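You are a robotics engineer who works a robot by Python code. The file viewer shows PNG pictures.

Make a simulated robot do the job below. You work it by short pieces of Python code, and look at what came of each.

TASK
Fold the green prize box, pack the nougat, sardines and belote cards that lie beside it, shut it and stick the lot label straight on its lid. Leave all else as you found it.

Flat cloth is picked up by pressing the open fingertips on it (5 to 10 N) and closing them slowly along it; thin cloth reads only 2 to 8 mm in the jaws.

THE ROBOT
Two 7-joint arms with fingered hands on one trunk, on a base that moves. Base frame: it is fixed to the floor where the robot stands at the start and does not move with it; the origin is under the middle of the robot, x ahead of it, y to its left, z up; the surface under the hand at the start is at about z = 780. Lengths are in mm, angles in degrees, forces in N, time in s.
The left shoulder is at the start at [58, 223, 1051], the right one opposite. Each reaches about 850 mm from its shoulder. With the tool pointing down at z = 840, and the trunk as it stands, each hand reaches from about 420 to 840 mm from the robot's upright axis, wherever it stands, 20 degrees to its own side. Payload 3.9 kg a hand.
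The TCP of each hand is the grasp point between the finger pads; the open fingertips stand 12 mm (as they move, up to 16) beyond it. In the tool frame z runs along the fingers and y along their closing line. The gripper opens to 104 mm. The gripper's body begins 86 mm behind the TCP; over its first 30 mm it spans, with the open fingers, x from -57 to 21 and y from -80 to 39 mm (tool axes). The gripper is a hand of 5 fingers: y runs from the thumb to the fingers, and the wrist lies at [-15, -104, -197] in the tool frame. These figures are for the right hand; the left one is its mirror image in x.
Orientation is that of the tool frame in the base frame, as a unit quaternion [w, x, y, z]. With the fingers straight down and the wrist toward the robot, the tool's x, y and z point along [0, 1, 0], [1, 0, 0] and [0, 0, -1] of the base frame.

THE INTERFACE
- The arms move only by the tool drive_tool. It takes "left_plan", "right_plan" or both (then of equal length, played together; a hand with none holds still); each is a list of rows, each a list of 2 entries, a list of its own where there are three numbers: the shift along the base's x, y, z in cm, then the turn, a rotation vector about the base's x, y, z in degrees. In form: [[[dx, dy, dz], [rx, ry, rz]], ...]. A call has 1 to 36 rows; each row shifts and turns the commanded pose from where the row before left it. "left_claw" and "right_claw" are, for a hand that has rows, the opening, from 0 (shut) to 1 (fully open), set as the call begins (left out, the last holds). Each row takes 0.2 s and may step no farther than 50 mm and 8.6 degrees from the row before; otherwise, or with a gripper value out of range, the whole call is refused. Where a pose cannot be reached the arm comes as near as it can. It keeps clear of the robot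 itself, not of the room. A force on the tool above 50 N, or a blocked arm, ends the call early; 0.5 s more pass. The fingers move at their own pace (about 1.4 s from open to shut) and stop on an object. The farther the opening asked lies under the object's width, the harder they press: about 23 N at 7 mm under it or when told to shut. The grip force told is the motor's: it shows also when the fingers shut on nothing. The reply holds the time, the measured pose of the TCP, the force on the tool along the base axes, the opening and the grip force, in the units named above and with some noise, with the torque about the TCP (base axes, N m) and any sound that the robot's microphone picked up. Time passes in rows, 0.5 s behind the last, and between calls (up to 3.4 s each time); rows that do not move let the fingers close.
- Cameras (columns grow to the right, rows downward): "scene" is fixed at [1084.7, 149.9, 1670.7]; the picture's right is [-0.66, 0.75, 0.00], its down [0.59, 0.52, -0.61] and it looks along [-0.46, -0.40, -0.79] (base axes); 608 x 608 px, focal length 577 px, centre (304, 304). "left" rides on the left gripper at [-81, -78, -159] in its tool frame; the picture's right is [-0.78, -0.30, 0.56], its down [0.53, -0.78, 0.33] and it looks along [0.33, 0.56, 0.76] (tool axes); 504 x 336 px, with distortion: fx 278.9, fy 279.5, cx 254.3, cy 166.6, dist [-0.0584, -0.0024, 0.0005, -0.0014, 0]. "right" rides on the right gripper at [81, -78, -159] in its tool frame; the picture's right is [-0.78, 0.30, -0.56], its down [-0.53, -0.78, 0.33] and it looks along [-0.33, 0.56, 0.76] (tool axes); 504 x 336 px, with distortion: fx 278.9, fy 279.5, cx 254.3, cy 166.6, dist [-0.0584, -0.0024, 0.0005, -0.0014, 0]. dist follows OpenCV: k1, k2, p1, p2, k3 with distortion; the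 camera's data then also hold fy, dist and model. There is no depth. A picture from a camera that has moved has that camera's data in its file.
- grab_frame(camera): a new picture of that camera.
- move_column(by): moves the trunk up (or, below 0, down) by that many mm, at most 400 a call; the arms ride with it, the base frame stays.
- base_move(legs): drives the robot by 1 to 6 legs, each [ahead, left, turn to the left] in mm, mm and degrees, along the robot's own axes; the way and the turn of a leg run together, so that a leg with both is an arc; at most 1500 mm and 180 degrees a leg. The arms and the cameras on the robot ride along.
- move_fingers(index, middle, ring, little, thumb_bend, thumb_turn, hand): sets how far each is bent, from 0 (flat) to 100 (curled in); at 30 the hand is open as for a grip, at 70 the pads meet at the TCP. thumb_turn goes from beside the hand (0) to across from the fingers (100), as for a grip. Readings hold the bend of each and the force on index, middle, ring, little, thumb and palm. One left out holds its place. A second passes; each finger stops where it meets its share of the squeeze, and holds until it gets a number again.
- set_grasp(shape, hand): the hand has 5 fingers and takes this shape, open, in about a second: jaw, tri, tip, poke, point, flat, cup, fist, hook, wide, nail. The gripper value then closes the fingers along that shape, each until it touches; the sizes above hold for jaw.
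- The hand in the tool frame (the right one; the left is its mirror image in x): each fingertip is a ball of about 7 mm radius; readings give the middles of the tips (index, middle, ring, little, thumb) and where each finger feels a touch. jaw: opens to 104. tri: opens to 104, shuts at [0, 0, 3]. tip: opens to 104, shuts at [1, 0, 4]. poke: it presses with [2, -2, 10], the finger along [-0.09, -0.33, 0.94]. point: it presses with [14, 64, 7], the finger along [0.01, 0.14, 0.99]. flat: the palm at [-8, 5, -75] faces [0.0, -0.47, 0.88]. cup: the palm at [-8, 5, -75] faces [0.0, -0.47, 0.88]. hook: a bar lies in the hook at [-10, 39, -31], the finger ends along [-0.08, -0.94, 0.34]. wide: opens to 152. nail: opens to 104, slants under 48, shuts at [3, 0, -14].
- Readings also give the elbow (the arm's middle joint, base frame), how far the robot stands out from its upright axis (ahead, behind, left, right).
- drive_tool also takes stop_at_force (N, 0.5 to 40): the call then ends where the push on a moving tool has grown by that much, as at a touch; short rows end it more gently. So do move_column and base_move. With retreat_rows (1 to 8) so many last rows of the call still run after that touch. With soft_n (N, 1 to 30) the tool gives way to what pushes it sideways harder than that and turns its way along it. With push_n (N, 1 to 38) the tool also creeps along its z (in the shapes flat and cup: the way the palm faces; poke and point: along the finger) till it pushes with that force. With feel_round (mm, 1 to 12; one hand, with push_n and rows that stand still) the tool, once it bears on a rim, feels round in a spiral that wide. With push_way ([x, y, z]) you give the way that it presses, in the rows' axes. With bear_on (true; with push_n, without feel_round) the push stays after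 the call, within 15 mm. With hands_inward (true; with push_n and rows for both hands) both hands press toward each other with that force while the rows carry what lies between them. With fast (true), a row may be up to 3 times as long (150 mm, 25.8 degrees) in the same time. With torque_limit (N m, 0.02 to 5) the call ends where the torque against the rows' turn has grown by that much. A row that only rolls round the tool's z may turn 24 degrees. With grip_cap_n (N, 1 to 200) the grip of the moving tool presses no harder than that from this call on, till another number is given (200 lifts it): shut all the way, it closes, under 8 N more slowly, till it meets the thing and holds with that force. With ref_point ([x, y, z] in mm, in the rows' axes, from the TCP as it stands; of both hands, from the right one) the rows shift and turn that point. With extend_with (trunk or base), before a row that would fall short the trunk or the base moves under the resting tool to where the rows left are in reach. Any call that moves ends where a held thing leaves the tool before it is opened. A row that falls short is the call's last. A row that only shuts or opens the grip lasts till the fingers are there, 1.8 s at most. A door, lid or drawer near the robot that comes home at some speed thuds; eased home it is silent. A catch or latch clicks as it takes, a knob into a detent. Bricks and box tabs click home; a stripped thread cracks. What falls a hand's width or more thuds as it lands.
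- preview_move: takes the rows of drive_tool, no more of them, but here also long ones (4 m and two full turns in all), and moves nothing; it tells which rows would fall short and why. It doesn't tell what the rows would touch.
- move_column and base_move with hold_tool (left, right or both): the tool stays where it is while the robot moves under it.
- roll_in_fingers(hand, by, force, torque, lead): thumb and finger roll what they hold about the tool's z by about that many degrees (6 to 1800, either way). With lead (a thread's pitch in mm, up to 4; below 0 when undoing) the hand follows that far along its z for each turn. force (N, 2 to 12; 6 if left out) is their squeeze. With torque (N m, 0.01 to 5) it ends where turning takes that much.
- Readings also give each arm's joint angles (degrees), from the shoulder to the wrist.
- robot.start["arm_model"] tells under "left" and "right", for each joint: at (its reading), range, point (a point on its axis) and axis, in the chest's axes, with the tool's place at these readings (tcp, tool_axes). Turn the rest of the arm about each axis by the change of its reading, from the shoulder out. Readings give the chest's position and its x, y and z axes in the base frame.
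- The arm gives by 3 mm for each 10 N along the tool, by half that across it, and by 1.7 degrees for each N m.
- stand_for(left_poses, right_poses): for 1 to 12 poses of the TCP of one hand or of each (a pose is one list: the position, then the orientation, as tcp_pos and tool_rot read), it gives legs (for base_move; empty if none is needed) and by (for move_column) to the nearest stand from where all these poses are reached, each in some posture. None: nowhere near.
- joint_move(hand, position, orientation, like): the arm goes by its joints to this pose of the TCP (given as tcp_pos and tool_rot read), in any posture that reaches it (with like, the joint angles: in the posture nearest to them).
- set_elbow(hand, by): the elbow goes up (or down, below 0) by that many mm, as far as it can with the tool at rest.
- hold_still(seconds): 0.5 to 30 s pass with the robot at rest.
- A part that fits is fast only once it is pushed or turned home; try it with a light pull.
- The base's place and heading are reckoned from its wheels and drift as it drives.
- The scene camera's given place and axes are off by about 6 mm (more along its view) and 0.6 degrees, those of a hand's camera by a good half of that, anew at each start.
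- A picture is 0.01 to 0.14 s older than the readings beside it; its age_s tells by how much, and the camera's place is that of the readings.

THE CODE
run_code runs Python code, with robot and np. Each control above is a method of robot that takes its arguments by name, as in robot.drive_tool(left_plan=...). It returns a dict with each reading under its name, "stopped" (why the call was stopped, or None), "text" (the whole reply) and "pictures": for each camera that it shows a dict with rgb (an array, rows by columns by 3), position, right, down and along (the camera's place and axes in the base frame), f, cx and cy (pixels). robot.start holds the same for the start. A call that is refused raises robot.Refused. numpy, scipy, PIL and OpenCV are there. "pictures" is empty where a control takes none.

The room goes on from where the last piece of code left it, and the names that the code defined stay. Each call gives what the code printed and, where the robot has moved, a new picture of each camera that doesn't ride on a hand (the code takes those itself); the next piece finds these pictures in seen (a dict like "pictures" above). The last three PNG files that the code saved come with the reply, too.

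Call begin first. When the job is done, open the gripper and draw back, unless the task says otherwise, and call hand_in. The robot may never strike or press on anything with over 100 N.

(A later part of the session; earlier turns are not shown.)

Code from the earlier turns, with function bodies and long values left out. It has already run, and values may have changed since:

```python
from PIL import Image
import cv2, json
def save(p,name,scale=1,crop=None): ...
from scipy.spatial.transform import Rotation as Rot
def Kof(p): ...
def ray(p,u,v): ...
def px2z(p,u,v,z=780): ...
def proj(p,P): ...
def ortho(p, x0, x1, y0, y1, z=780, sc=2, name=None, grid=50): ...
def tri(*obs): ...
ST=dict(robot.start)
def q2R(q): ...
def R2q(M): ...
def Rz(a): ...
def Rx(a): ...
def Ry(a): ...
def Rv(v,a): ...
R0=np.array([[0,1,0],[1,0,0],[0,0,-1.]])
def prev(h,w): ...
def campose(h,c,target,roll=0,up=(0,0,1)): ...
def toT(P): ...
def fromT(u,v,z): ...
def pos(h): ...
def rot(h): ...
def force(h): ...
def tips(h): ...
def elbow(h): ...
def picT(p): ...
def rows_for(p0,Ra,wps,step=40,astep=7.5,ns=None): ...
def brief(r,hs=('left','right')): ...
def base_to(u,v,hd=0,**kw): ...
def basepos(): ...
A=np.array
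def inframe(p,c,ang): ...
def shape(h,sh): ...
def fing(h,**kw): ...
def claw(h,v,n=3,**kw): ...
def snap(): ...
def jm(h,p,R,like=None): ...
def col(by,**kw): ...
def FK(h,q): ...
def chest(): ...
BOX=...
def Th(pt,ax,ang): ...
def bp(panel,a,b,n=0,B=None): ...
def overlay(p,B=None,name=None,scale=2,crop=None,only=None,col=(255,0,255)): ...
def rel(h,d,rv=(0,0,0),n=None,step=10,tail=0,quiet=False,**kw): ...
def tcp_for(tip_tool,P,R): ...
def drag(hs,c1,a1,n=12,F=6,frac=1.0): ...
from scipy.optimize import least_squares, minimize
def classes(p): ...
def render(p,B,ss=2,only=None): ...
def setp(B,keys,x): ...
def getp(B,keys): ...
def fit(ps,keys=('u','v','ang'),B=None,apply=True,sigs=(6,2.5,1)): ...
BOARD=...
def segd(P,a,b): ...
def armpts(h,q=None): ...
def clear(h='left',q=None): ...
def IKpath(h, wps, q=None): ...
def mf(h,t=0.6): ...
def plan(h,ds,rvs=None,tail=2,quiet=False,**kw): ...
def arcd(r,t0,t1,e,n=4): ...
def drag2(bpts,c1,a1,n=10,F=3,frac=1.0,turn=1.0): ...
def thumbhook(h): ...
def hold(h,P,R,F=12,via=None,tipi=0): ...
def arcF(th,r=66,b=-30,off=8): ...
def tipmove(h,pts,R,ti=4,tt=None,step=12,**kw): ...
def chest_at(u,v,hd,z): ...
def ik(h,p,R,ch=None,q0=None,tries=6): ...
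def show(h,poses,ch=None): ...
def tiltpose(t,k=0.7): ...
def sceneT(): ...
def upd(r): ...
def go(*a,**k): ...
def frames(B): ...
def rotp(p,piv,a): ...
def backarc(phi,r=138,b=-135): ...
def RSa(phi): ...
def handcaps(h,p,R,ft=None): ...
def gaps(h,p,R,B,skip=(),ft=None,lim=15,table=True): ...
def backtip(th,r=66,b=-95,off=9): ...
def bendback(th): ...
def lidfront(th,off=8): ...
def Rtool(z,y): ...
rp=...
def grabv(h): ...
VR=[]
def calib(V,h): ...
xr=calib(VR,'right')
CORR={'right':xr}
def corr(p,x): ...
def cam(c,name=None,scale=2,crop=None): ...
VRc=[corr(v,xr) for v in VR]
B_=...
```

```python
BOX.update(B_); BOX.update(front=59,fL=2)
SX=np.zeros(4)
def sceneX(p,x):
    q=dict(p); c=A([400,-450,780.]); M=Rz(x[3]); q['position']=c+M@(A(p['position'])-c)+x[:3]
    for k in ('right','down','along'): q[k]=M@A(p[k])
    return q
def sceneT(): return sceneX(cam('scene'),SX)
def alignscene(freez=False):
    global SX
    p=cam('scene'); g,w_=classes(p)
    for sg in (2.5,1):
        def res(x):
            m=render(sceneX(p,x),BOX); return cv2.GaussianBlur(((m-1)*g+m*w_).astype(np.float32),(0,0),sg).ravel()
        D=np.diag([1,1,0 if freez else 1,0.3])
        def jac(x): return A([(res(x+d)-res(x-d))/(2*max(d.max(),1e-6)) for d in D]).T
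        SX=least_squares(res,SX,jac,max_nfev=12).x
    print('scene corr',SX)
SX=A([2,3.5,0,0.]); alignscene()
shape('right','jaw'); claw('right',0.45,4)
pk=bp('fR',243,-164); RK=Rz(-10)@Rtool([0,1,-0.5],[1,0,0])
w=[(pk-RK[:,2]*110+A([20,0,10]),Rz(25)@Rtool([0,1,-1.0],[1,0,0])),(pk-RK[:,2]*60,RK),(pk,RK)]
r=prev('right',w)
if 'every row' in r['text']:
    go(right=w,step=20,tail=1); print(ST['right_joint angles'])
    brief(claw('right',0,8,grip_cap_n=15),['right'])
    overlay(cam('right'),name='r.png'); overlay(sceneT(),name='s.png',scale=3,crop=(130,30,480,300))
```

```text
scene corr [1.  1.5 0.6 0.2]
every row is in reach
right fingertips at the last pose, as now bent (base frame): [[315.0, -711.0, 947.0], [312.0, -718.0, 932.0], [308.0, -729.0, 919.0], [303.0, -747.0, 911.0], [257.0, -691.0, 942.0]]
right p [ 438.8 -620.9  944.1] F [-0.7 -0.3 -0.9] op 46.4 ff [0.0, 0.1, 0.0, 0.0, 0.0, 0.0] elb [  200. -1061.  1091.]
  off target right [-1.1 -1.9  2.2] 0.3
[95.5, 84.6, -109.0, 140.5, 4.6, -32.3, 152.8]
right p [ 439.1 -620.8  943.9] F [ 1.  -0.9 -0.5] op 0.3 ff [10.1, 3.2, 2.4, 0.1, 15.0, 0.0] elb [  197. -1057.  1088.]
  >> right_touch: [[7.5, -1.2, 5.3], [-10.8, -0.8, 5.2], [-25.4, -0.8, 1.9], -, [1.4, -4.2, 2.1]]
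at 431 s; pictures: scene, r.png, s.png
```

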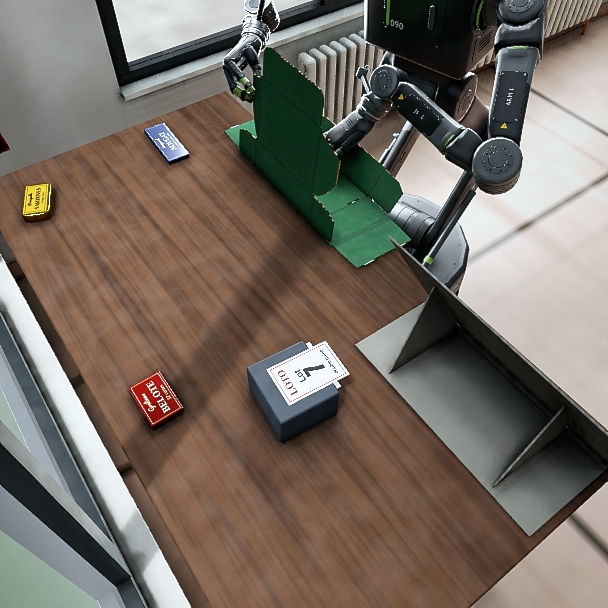

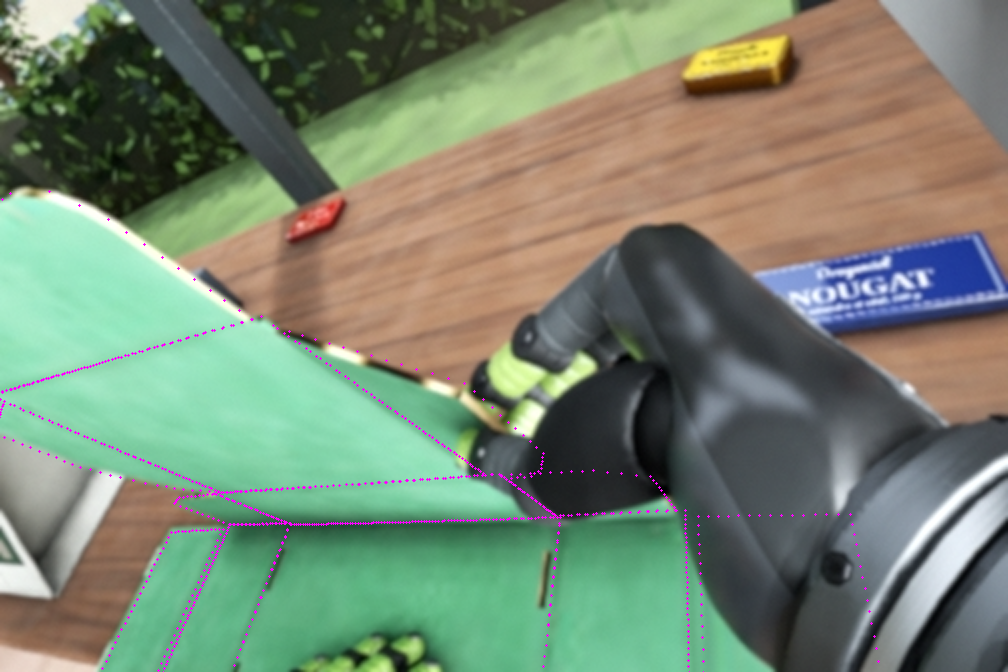

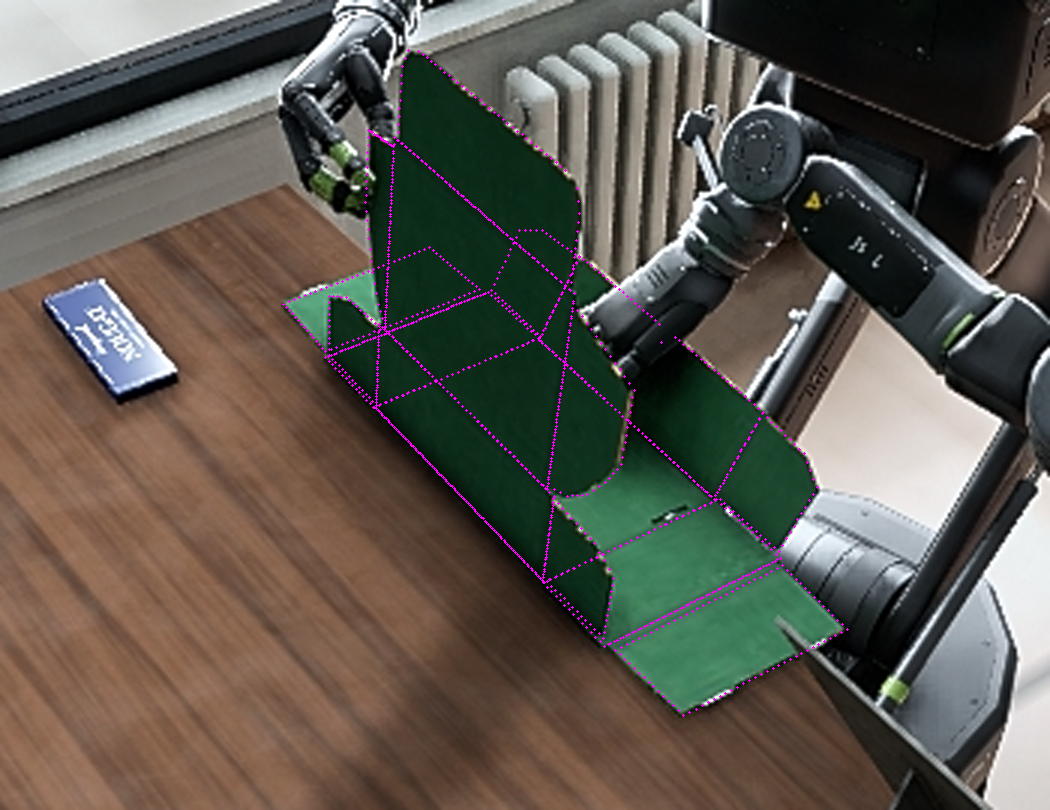

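```python
def T4(p,R): M=np.eye(4); M[:3,:3]=R; M[:3,3]=p; return M
def grip_rel(h,panel): return np.linalg.inv(frames(BOX)[panel])@T4(pos(h),rot(h))
def follow(h,panel,G,cfgs,step=8,astep=4,**kw):
    w=[]
    for c in cfgs:
        M=frames(dict(BOX,**c))[panel]@G; w.append((M[:3,3],M[:3,:3]))
    return go(**{h:w},step=step,astep=astep,quiet=True,**kw)
def interp(c0,c1,n):
    return [{k:c0[k]+(c1[k]-c0[k])*t for k in c0} for t in np.linspace(0,1,n+1)[1:]]
G=grip_rel('right','fR'); c0=dict(back=96.4,lid=0.6,fR=16.6); c1=dict(back=80,lid=-7,fR=-2); c2=dict(back=76,lid=-9,fR=-30)
follow('right','fR',G,interp(c0,c1,4),tail=1); print(mf('right'),ST['right_finger forces'])
follow('right','fR',G,interp(c1,c2,4),tail=1); print(mf('right'),ST['right_finger forces'],ST['right_joint angles'])
sp=sceneT(); rp=cam('right')
B_=fit([sp,rp],keys=('back','lid','fR'),B=dict(BOX,**c2),apply=False,sigs=(2.5,1))
overlay(rp,B_,name='r.png'); overlay(sp,B_,name='s.png',scale=3,crop=(130,30,480,300)); None
```

```text
[ 0.4 -2.   0.4] [10.0, 3.4, 2.1, 0.0, 15.0, 0.0]
[ 0.1 -4.   0. ] [10.1, 2.9, 2.9, 0.1, 17.1, 0.0] [84.9, 50.6, -88.4, 61.4, 155.1, -70.8, 10.7]
fit {'back': 70.8, 'lid': -2.2, 'fR': -22.2}
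at 437 s; pictures: scene, r.png, s.png
```

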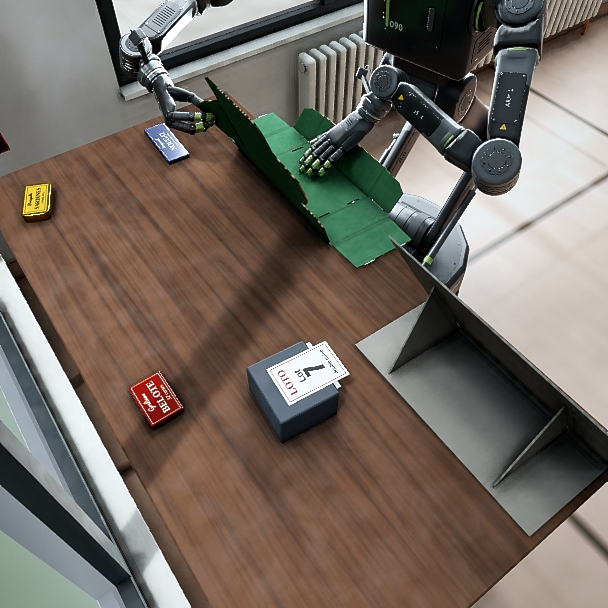

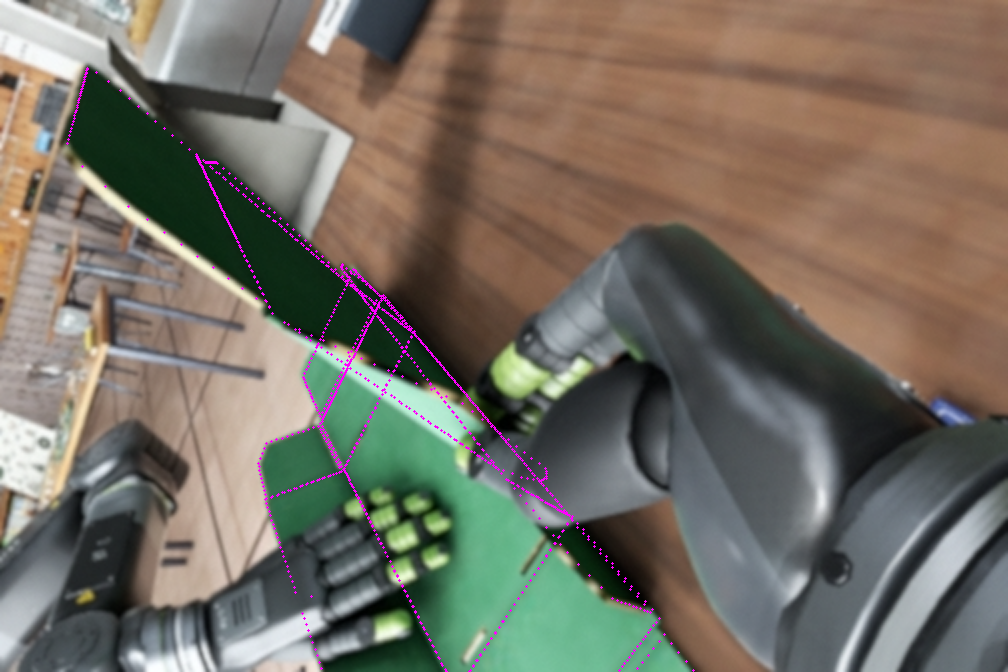

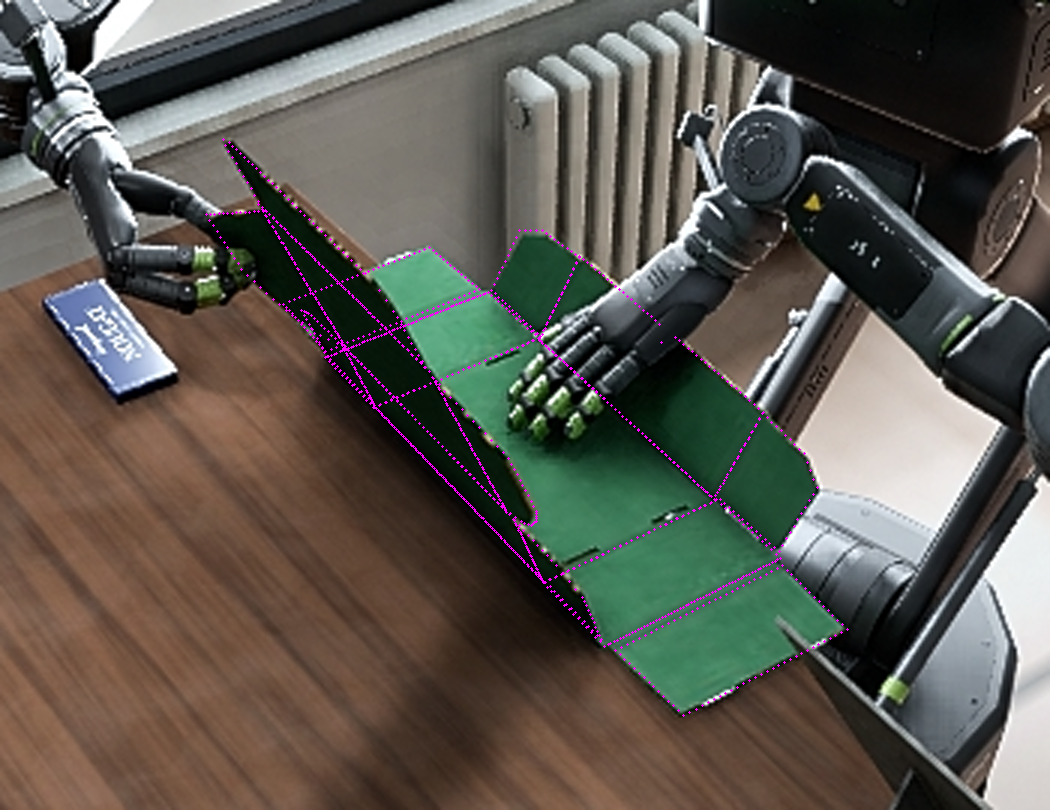

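```python
c3=dict(back=88,lid=0,fR=0)
follow('right','fR',G,interp(c2,c3,6),tail=1); print(mf('right'))
claw('right',0.5,7)
go(right=(pos('right')-rot('right')[:,2]*70,None),step=15,quiet=True,tail=3)
sp=sceneT(); rp=cam('right')
B_=fit([sp,rp],keys=('back','lid','fR'),B=dict(BOX,**c3),apply=False,sigs=(2.5,1))
overlay(rp,B_,name='r.png'); overlay(sp,B_,name='s.png',scale=3,crop=(130,30,480,300)); print(ST['right_joint angles'])
```

```text
[ 0.7 -1.6  3.4]
fit {'back': 89.6, 'lid': -0.5, 'fR': -1.0}
[90.8, 86.9, -88.6, 114.4, 120.8, -29.0, 43.0]
at 446 s; pictures: scene, r.png, s.png
```

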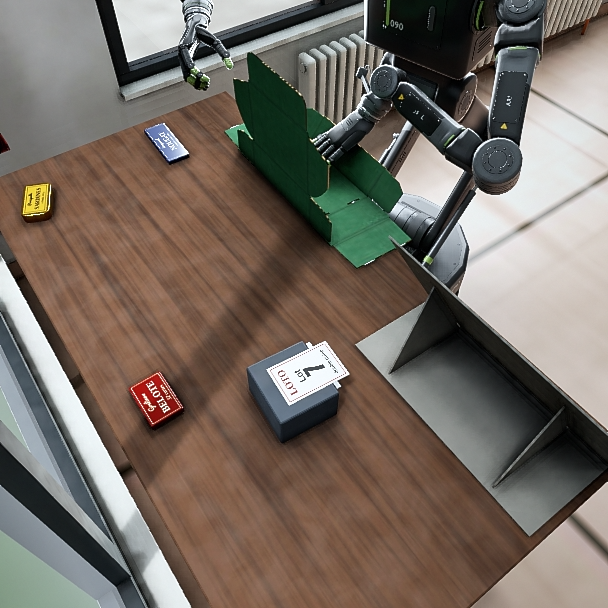

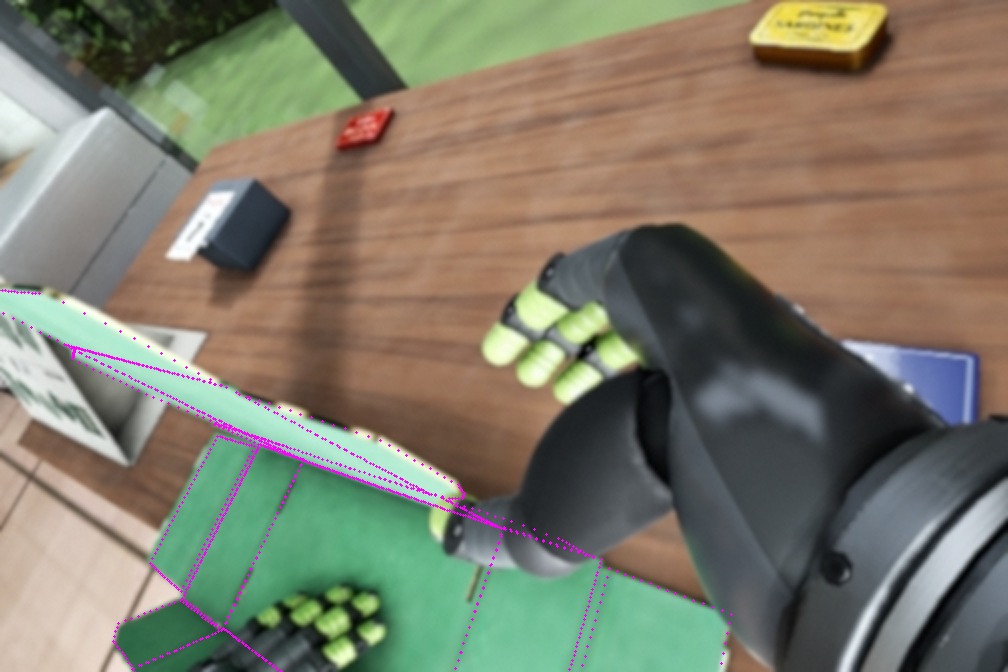

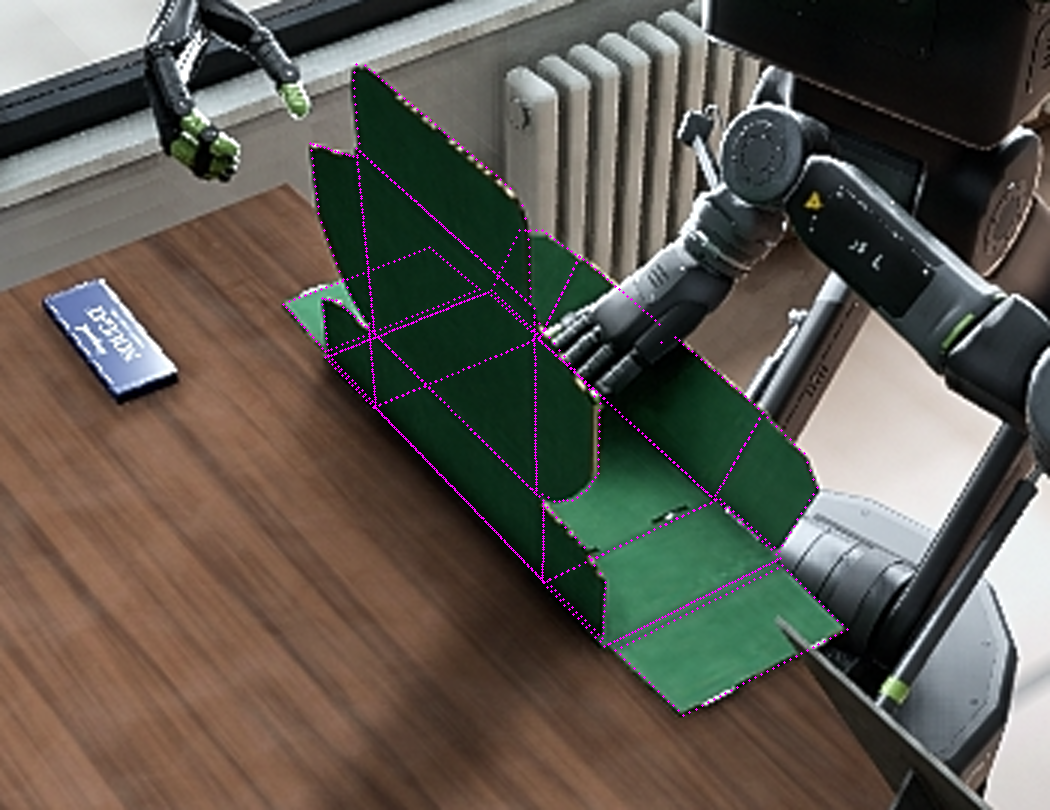

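```python
BOX.update(back=89.6,lid=-0.5,fR=-1)
go(right=(A([470,-780,980.]),Rz(25)@R0),step=30,quiet=True)
go(left=[(pos('left')+A([15,0,30]),None),(pos('left')+A([25,30,110]),None),(A([320,-250,950.]),Rz(-25)@R0)],step=25,quiet=True)
base_to(-120,-455,0)
col(30)
print(ST['right_joint angles'],ST['left_joint angles'])
VL=[]
for p,yaw,pit,rol in [((330,-250,980),-25,0,0),((360,-200,930),0,-10,0),((420,-200,900),20,-20,0),((480,-200,950),10,-25,10),((330,-170,900),-40,-10,-10),((300,-170,940),-60,-20,10),((330,-260,920),15,-25,-15),((400,-190,1000),-10,5,0),((300,-300,950),-10,-25,0)]:
    M=Rz(yaw)@Ry(pit)@Rx(rol)@R0; p=A(p,float); g=gaps('left',p,M,BOX,lim=20)
    bd=min(segd(BOARD,a,b+1e-6)-r for n,a,b,r in handcaps('left',p,M))
    if g or bd<45: print('skip',p,g,bd); continue
    go(left=(p,M),step=30,quiet=True); VL.append(grabv('left')); print(clear(),end=' ')
Image.fromarray(np.vstack([np.hstack([v['rgb'] for v in (VL+VL)[i:i+3]]) for i in (0,3,6)])).save('a.png')
xl=calib(VL,'left')
```

```text
off target left [ -1.9   1.8 -12.4] 4.6
left p [ 298.2 -254.8  937.3] F [-1.  -0.1  0.3] op 96.1 ff [0.0, 0.0, 0.1, 0.0, 0.1, 0.0] elb [  79.   53. 1035.]
right p [ 307.6 -808.   978.7] F [ 0.3 -0.5  0.2] op 52.0 ff [0.0, 0.0, 0.0, 0.0, 0.0, 0.1] elb [  -38. -1004.  1102.]
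(array([-116.7, -461.3]), -0.1)
left p [ 297.5 -253.8  966.9] F [ 1.   0.2 -0.5] op 96.1 ff [0.0, 0.1, 0.0, 0.0, 0.1, 0.0] elb [  78.   37. 1035.]
right p [ 307.9 -807.2 1008.6] F [-0.4  1.   0.8] op 52.0 ff [0.1, 0.0, 0.0, 0.0, 0.0, 0.0] elb [  -28. -1000.  1109.]
chest [-124.  -458.3 1130.8] [-245.0, 146.0]
[64.3, 82.3, -41.5, 121.7, 78.8, -75.1, 28.9] [60.7, 57.8, -39.2, 124.4, 77.4, -85.3, 16.4]
  off target left [ 1.7 -1.1  2.5] 0.2
283 210   off target left [ 0.2 -2.8 -2. ] 0.4
179 168 195 232 272 198   off target left [13.5 14.6  7.5] 3.8
  >> left hand out of reach, approached as far as the arm can: row 6 (row 6: joint 4 at its end (1 is at the shoulder); short by 20.0 mm and 4.0 degrees)
312 matches 4094 median 0.6005439372058863
mount [ 0.7  1.6 -1.8 -3.   3.1  0.7] sd [0.9 0.9 1.4 1.9 2.1 2.2] median 0.19676037285746562 per view sd [0.4 0.6 0.3 1.1 0.6 0.8]
at 477 s; pictures: scene, a.png
```

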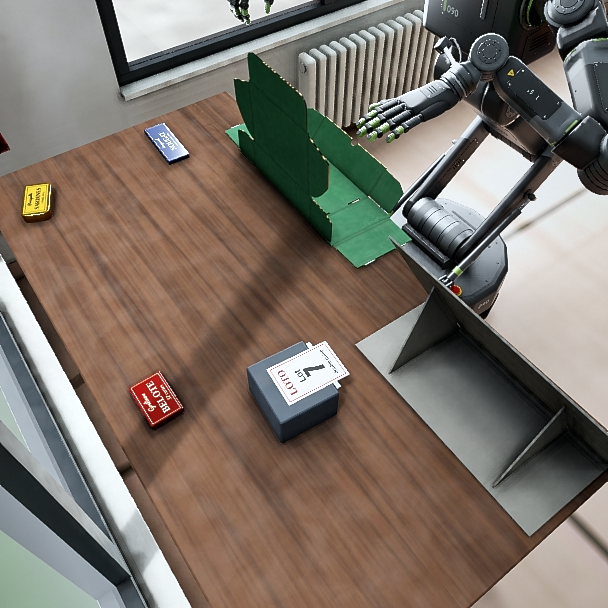

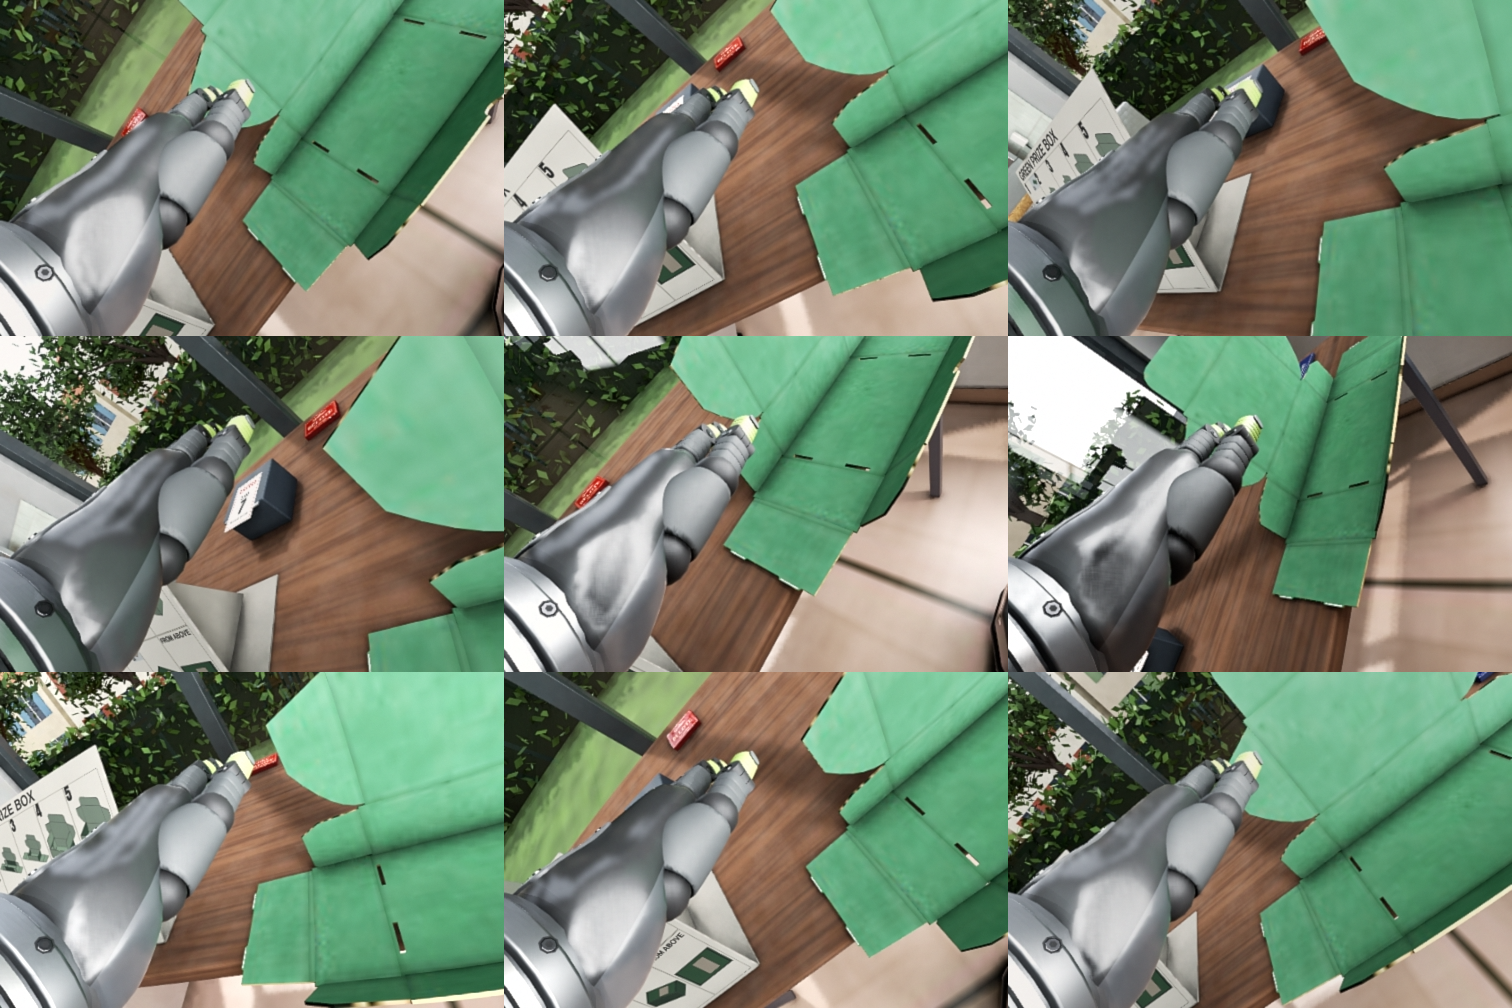

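```python
CORR['left']=xl; VLc=[corr(v,xl) for v in VL]
go(right=(A([330,-680,950.]),Rz(15)@R0),left=(A([330,-240,960.]),Rz(-25)@R0),quiet=True,tail=2)
rp=cam('right')
fit([VLc[0],VLc[1],VLc[4],VLc[7]],keys=('u','v','ang','back','fL','front','eBL'),apply=False,sigs=(2.5,1))
fit([rp],keys=('u','v','ang'),apply=False,sigs=(2.5,1))
fit([VLc[0],VLc[1],VLc[4],VLc[7],rp],keys=('u','v','ang','back','fL','fR','front','eBL'),sigs=(2.5,1))
overlay(VLc[0],name='l.png'); overlay(rp,name='r.png'); alignscene()
POINTR=A([[14.2,66.9,-1.4],[-10.2,-6.7,-55.1],[-25.9,-10.3,-59.4],[-38.4,-10.9,-62.8],[18.1,32.7,-28.1]]); POINTL=POINTR*[-1,1,1]
FLATR=A([[12,96,-24],[-11.3,106,-19],[-32,97,-24.5],[-54,76,-36],[41,56,-47.6]]); FLATL=FLATR*[-1,1,1]
Bo=dict(BOX,front=127)
for a,b,yaw,pit in ((10,70,-70,0),(15,70,-75,0),(15,70,-75,15),(20,70,-65,10),(10,60,-85,10),(20,80,-60,20)):
    M=Rz(yaw)@Ry(pit)@R0; p=tcp_for(POINTL[0],bp('base',a,b,8),M); print(a,b,yaw,pit,gaps('left',p,M,Bo,skip=('base','sL'),ft=POINTL,lim=25,table=False))
```

```text
off target right [-2.  -2.5  2. ] 0.1
fit {'u': 397.8, 'v': -457.3, 'ang': -1.8, 'back': 89.4, 'fL': 3.2, 'front': 53.7, 'eBL': 3.2}
fit {'u': 389.4, 'v': -460.1, 'ang': 0.4}
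fit {'u': 398.4, 'v': -457.5, 'ang': -1.7, 'back': 89.4, 'fL': 3.6, 'fR': -2.1, 'front': 53.3, 'eBL': 3.6}
scene corr [ 0.1 -2.3 -1.6 -0.1]
10 70 -70 0 [('front', 'th_b', 14), ('eFL', 'th_a', 10), ('eBL', 'palm3', 23), ('fL', 'palm3', 19)]
15 70 -75 0 [('front', 'th_b', 23), ('back', 'f3a', 17), ('lid', 'palm3', 24), ('eFL', 'th_a', 20), ('eBL', 'f3a', 13), ('fL', 'palm3', 8)]
15 70 -75 15 [('back', 'f3a', 9), ('lid', 'palm3', 5), ('eBL', 'f3a', 10), ('fL', 'palm3', 3)]
20 70 -65 10 [('front', 'th_b', 23), ('back', 'f3a', 18), ('lid', 'palm3', 19), ('eFL', 'th_a', 24), ('eBL', 'f3a', 15), ('fL', 'palm3', 9)]
10 60 -85 10 [('back', 'f3a', 8), ('lid', 'palm3', 3), ('eBL', 'f3a', 13), ('fL', 'palm3', 3)]
20 80 -60 20 [('back', 'f3a', 18), ('lid', 'palm3', 16), ('eBL', 'f3a', 14), ('fL', 'palm3', 7)]
at 480 s; pictures: scene, l.png, r.png
```

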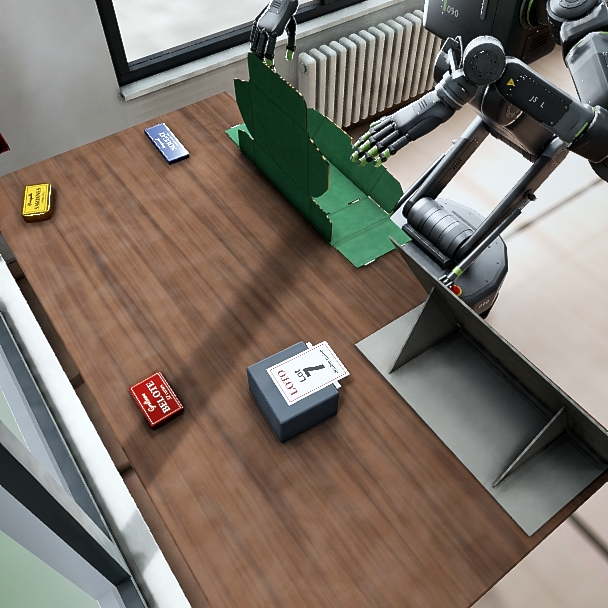

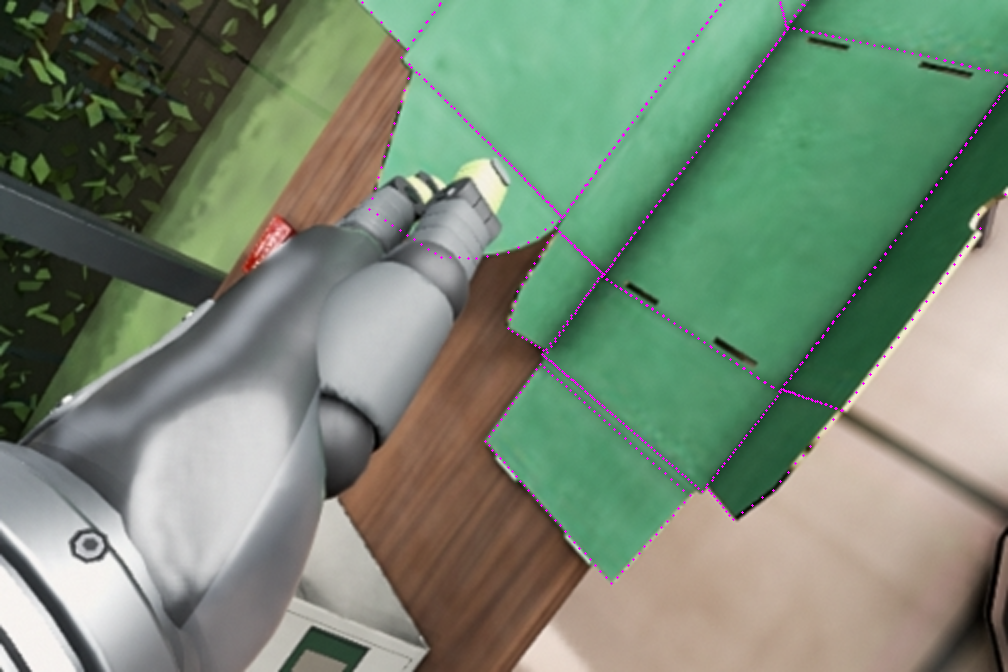

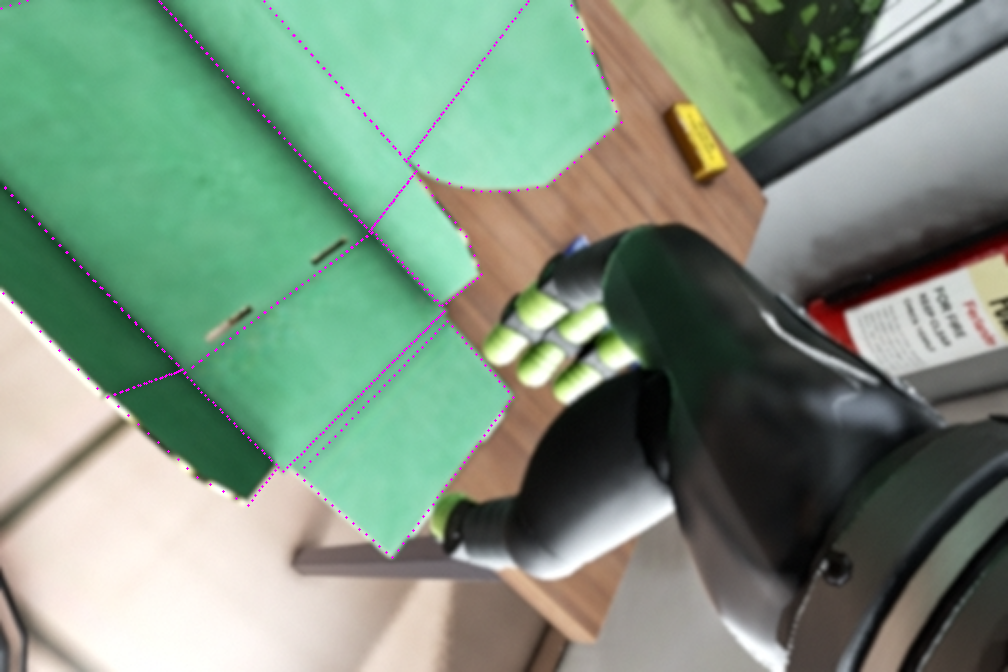

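```python
shape('left','point'); shape('right','point')
RHL=Rz(-71)@Ry(3)@R0
def check(h,ws,B=None,skip=(),lim=6):
    for i,(p,M) in enumerate(ws):
        g=gaps(h,p,M,(B[i] if isinstance(B,list) else B) or BOX,skip=skip,lim=lim)
        if g: print('  wp',i,g)
    r=robot.preview_move(**{h+'_plan':rows_for(pos(h),rot(h),ws,1e4,170)[0]}); t=r['text'].split('\n')[0]; print(h,t); return 'every row' in t
IL=A(ST['left_fingertips'][0]); IR=A(ST['right_fingertips'][0])
PH=bp('base',13,40); via=[(tcp_for(IL,PH+A([-15,20,150]),RHL),RHL),(tcp_for(IL,PH+A([0,0,60]),RHL),RHL)]
if check('left',via): hold('left',PH,RHL,F=15,via=via)
RF=Rz(40)@Ry(-42)@R0
def fronttip(th,r=62,b=-30,off=8): return bp('front',-79-r,b,-off,dict(BOX,front=th))
ths=[54,70,90,110,126]
w=[(tcp_for(IR,fronttip(54)+A([-35,-30,70]),RF),RF),(tcp_for(IR,fronttip(54)+A([-35,-10,0]),RF),RF)]+[(tcp_for(IR,fronttip(t),RF),RF) for t in ths]
check('right',w,[BOX,BOX]+[dict(BOX,front=t) for t in ths])
```

```text
left every row is in reach
left p [ 403.3 -356.1  787.9] F [-1.6  3.4 11.7] op 0.3 ff [11.8, 0.0, 0.1, 0.0, 0.0, 0.1] elb [149. -72. 957.]
hold tip [ 410.7 -421.7  787.7] board 252
  wp 2 [('front', 'f0b', 0), ('eFR', 'f3a', 4)]
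  wp 3 [('front', 'f0b', 0)]
  wp 4 [('front', 'f0b', -1)]
  wp 5 [('front', 'f0b', -1)]
  wp 6 [('front', 'f0b', -1)]
right right hand would fall short: row 1 (row 1: joint 4 at its end (1 is at the shoulder); short by 96.0 mm and 23.0 degrees; another posture of the arm reaches the last pose; with extend_with the robot looks for a place from which the rows are in reach)
at 489 s; pictures: scene
```

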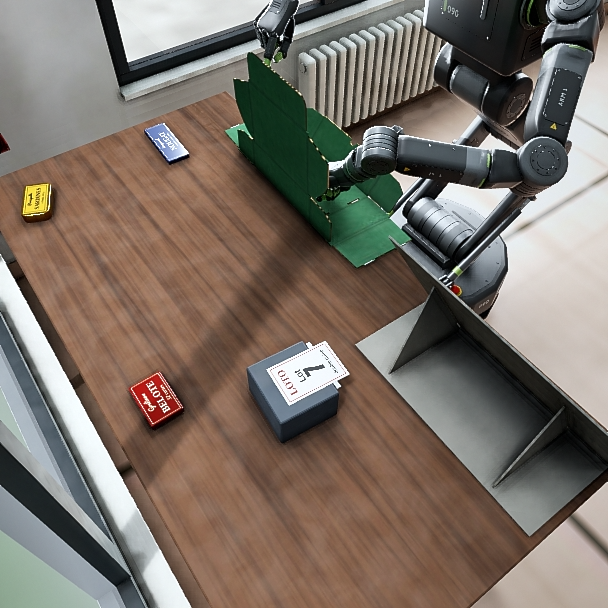

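```python
def wristd(h,p,M):
    m=A([1,1,1.]) if h=='right' else A([-1,1,1.]); return round(np.linalg.norm(p+M@(A([-15,-104,-197.])*m)-armpts(h)[0]))
RF=Rz(40)@Ry(-35)@R0
M1=Rz(50)@Ry(-5)@R0
w=[(A([240,-680,900.]),M1),(A([185,-620,830.]),Rz(50)@Ry(-15)@R0),(tcp_for(IR,fronttip(54)+A([-25,-10,0]),RF),RF)]
print([wristd('right',*x) for x in w], w[-1][0])
def dense(h,ws,n=4):
    out=[]; p0,Ra=pos(h),rot(h)
    for p1,Rb in ws:
        rv=Rot.from_matrix(Rb@Ra.T).as_rotvec()
        out+=[(p0+(p1-p0)*t,Rot.from_rotvec(rv*t).as_matrix()@Ra) for t in np.linspace(0,1,n+1)[1:]]; p0,Ra=p1,Rb
    return out
print([wristd('right',*x) for x in dense('right',w)])
if check('right',dense('right',w)):
    go(right=w,step=25,tail=1); print(ST['right_joint angles']); overlay(cam('right'),name='r.png')
```

```text
[283, 239, 288] [ 220. -538.  789.]
[306, 294, 287, 283, 267, 254, 244, 239, 244, 255, 269, 288]
right every row is in reach
right p [ 221.5 -539.4  792.9] F [ 0.6 -0.1 -1. ] op 0.1 ff [0.1, 0.0, 0.1, 0.0, 0.1, 0.0] elb [ -86. -933.  916.]
  off target right [ 1.5 -1.4  3.9] 0.3
[1.2, 52.7, -44.7, 133.5, -13.7, -24.8, 48.7]
at 493 s; pictures: scene, r.png
```

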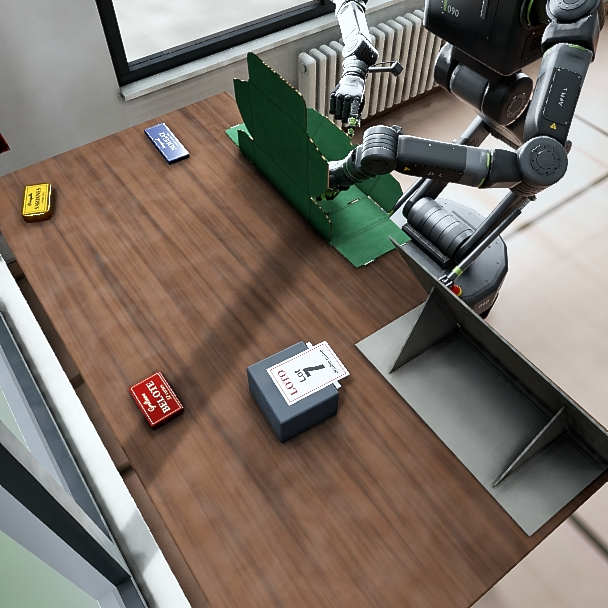

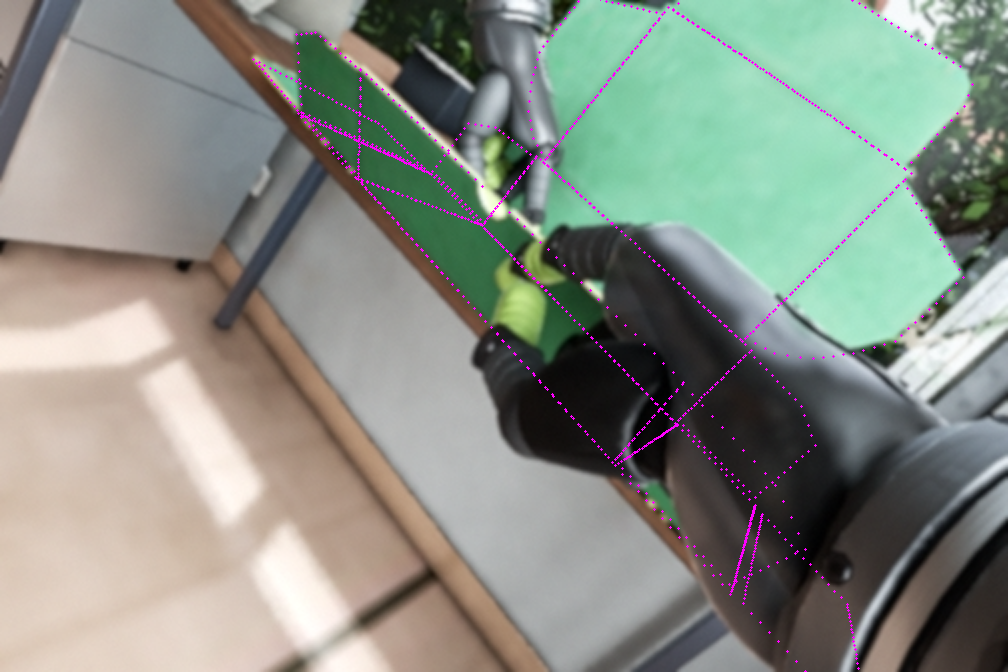

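```python
def bendfront(th,start=54):
    tipmove('right',[fronttip(t) for t in np.linspace(start,th,8)],RF,tt=IR,step=6,tail=2); print(mf('right'),ST.get('right_touch'),force('left'))
    fit([sceneT()],keys=('front',),B=dict(BOX,front=th),apply=False)
    tipmove('right',[fronttip(t) for t in np.linspace(th,68,8)[1:]],RF,tt=IR,step=6,tail=3); print(mf('right'),ST.get('right_touch'))
    sp=sceneT(); rp=cam('right'); lp=cam('left')
    B_=fit([sp,lp],keys=('front',),B=dict(BOX,front=86),apply=False)
    overlay(rp,B_,name='r.png'); overlay(sp,B_,name='s.png',scale=3,crop=(130,30,480,300)); overlay(lp,B_,name='l.png'); return B_
B_=bendfront(121)
```

```text
[-3.7  1.3  1.2] [[10.9, 69.9, 3.5], None, None, None, None] [ 0.6 -1.1 15.7]
fit {'front': 116.0}
  off target right [ 0.2 -2.2 -2.4] 0.6
[-0.1 -0.4 -0.1] None
fit {'front': 84.0}
at 502 s; pictures: scene, r.png, s.png, l.png
```

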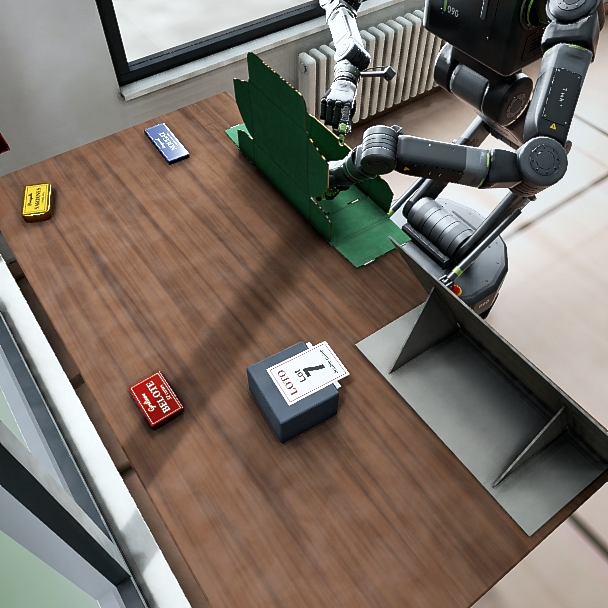

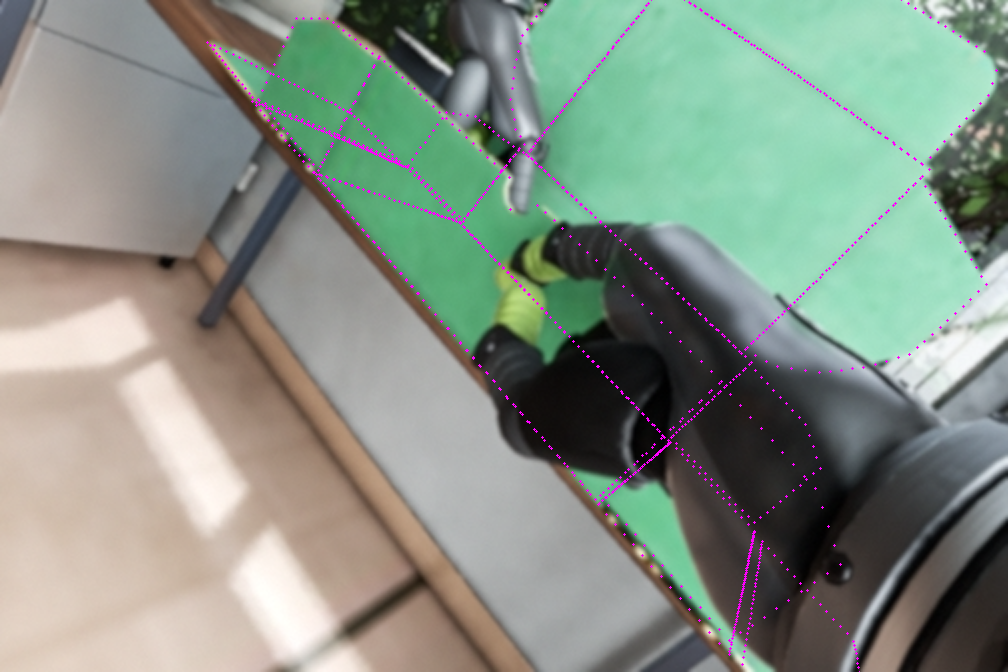

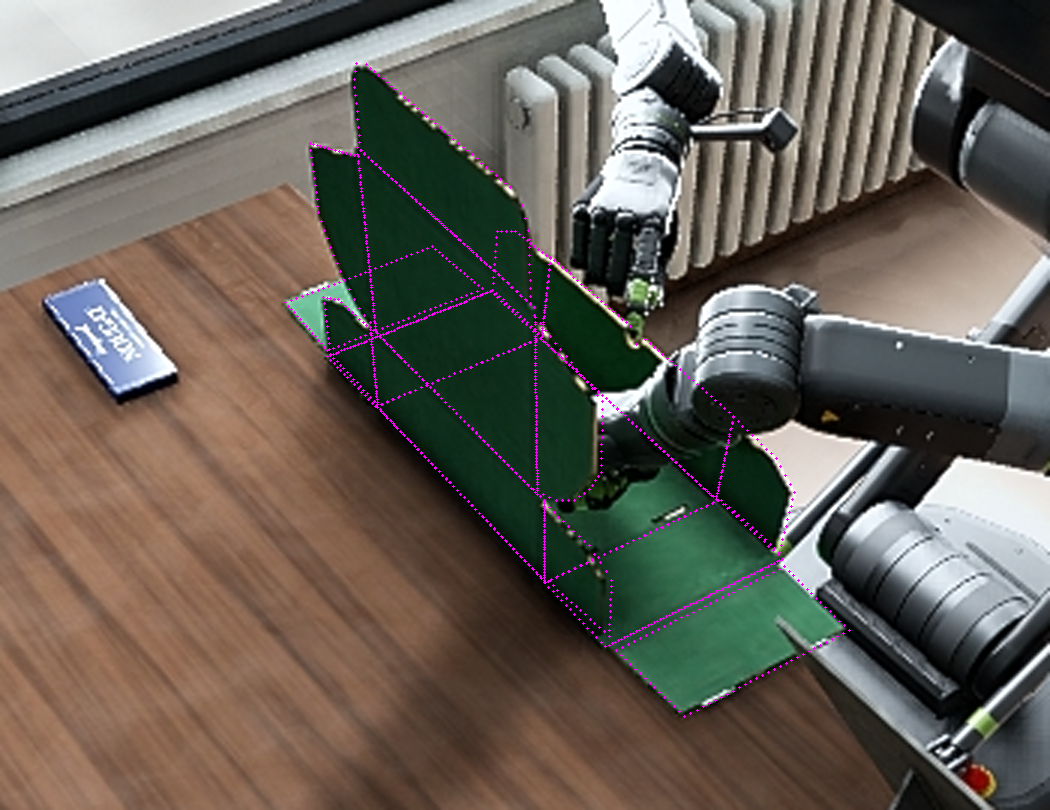

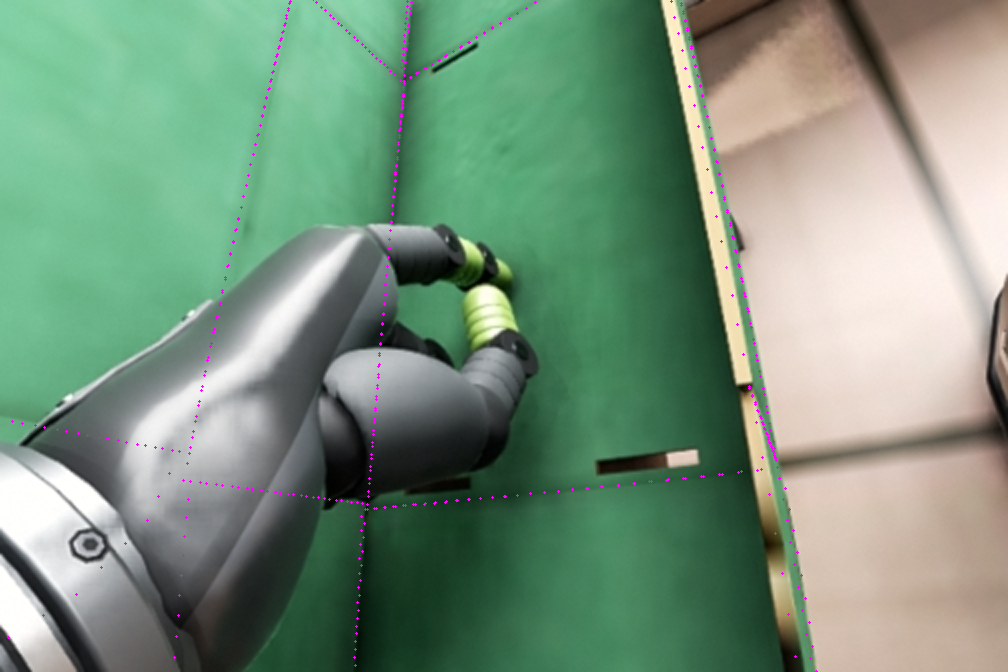

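```python
B_=bendfront(123,start=78)
```

```text
[-2.5  1.5  1.2] [[10.3, 70.3, 3.8], None, None, None, None] [-0.5 -1.5 14.3]
fit {'front': 116.3}
  off target right [ 0.4 -2.2 -3. ] 0.5
[-0.2  0.   0.2] None
fit {'front': 91.2}
at 511 s; pictures: scene, r.png, s.png, l.png
```

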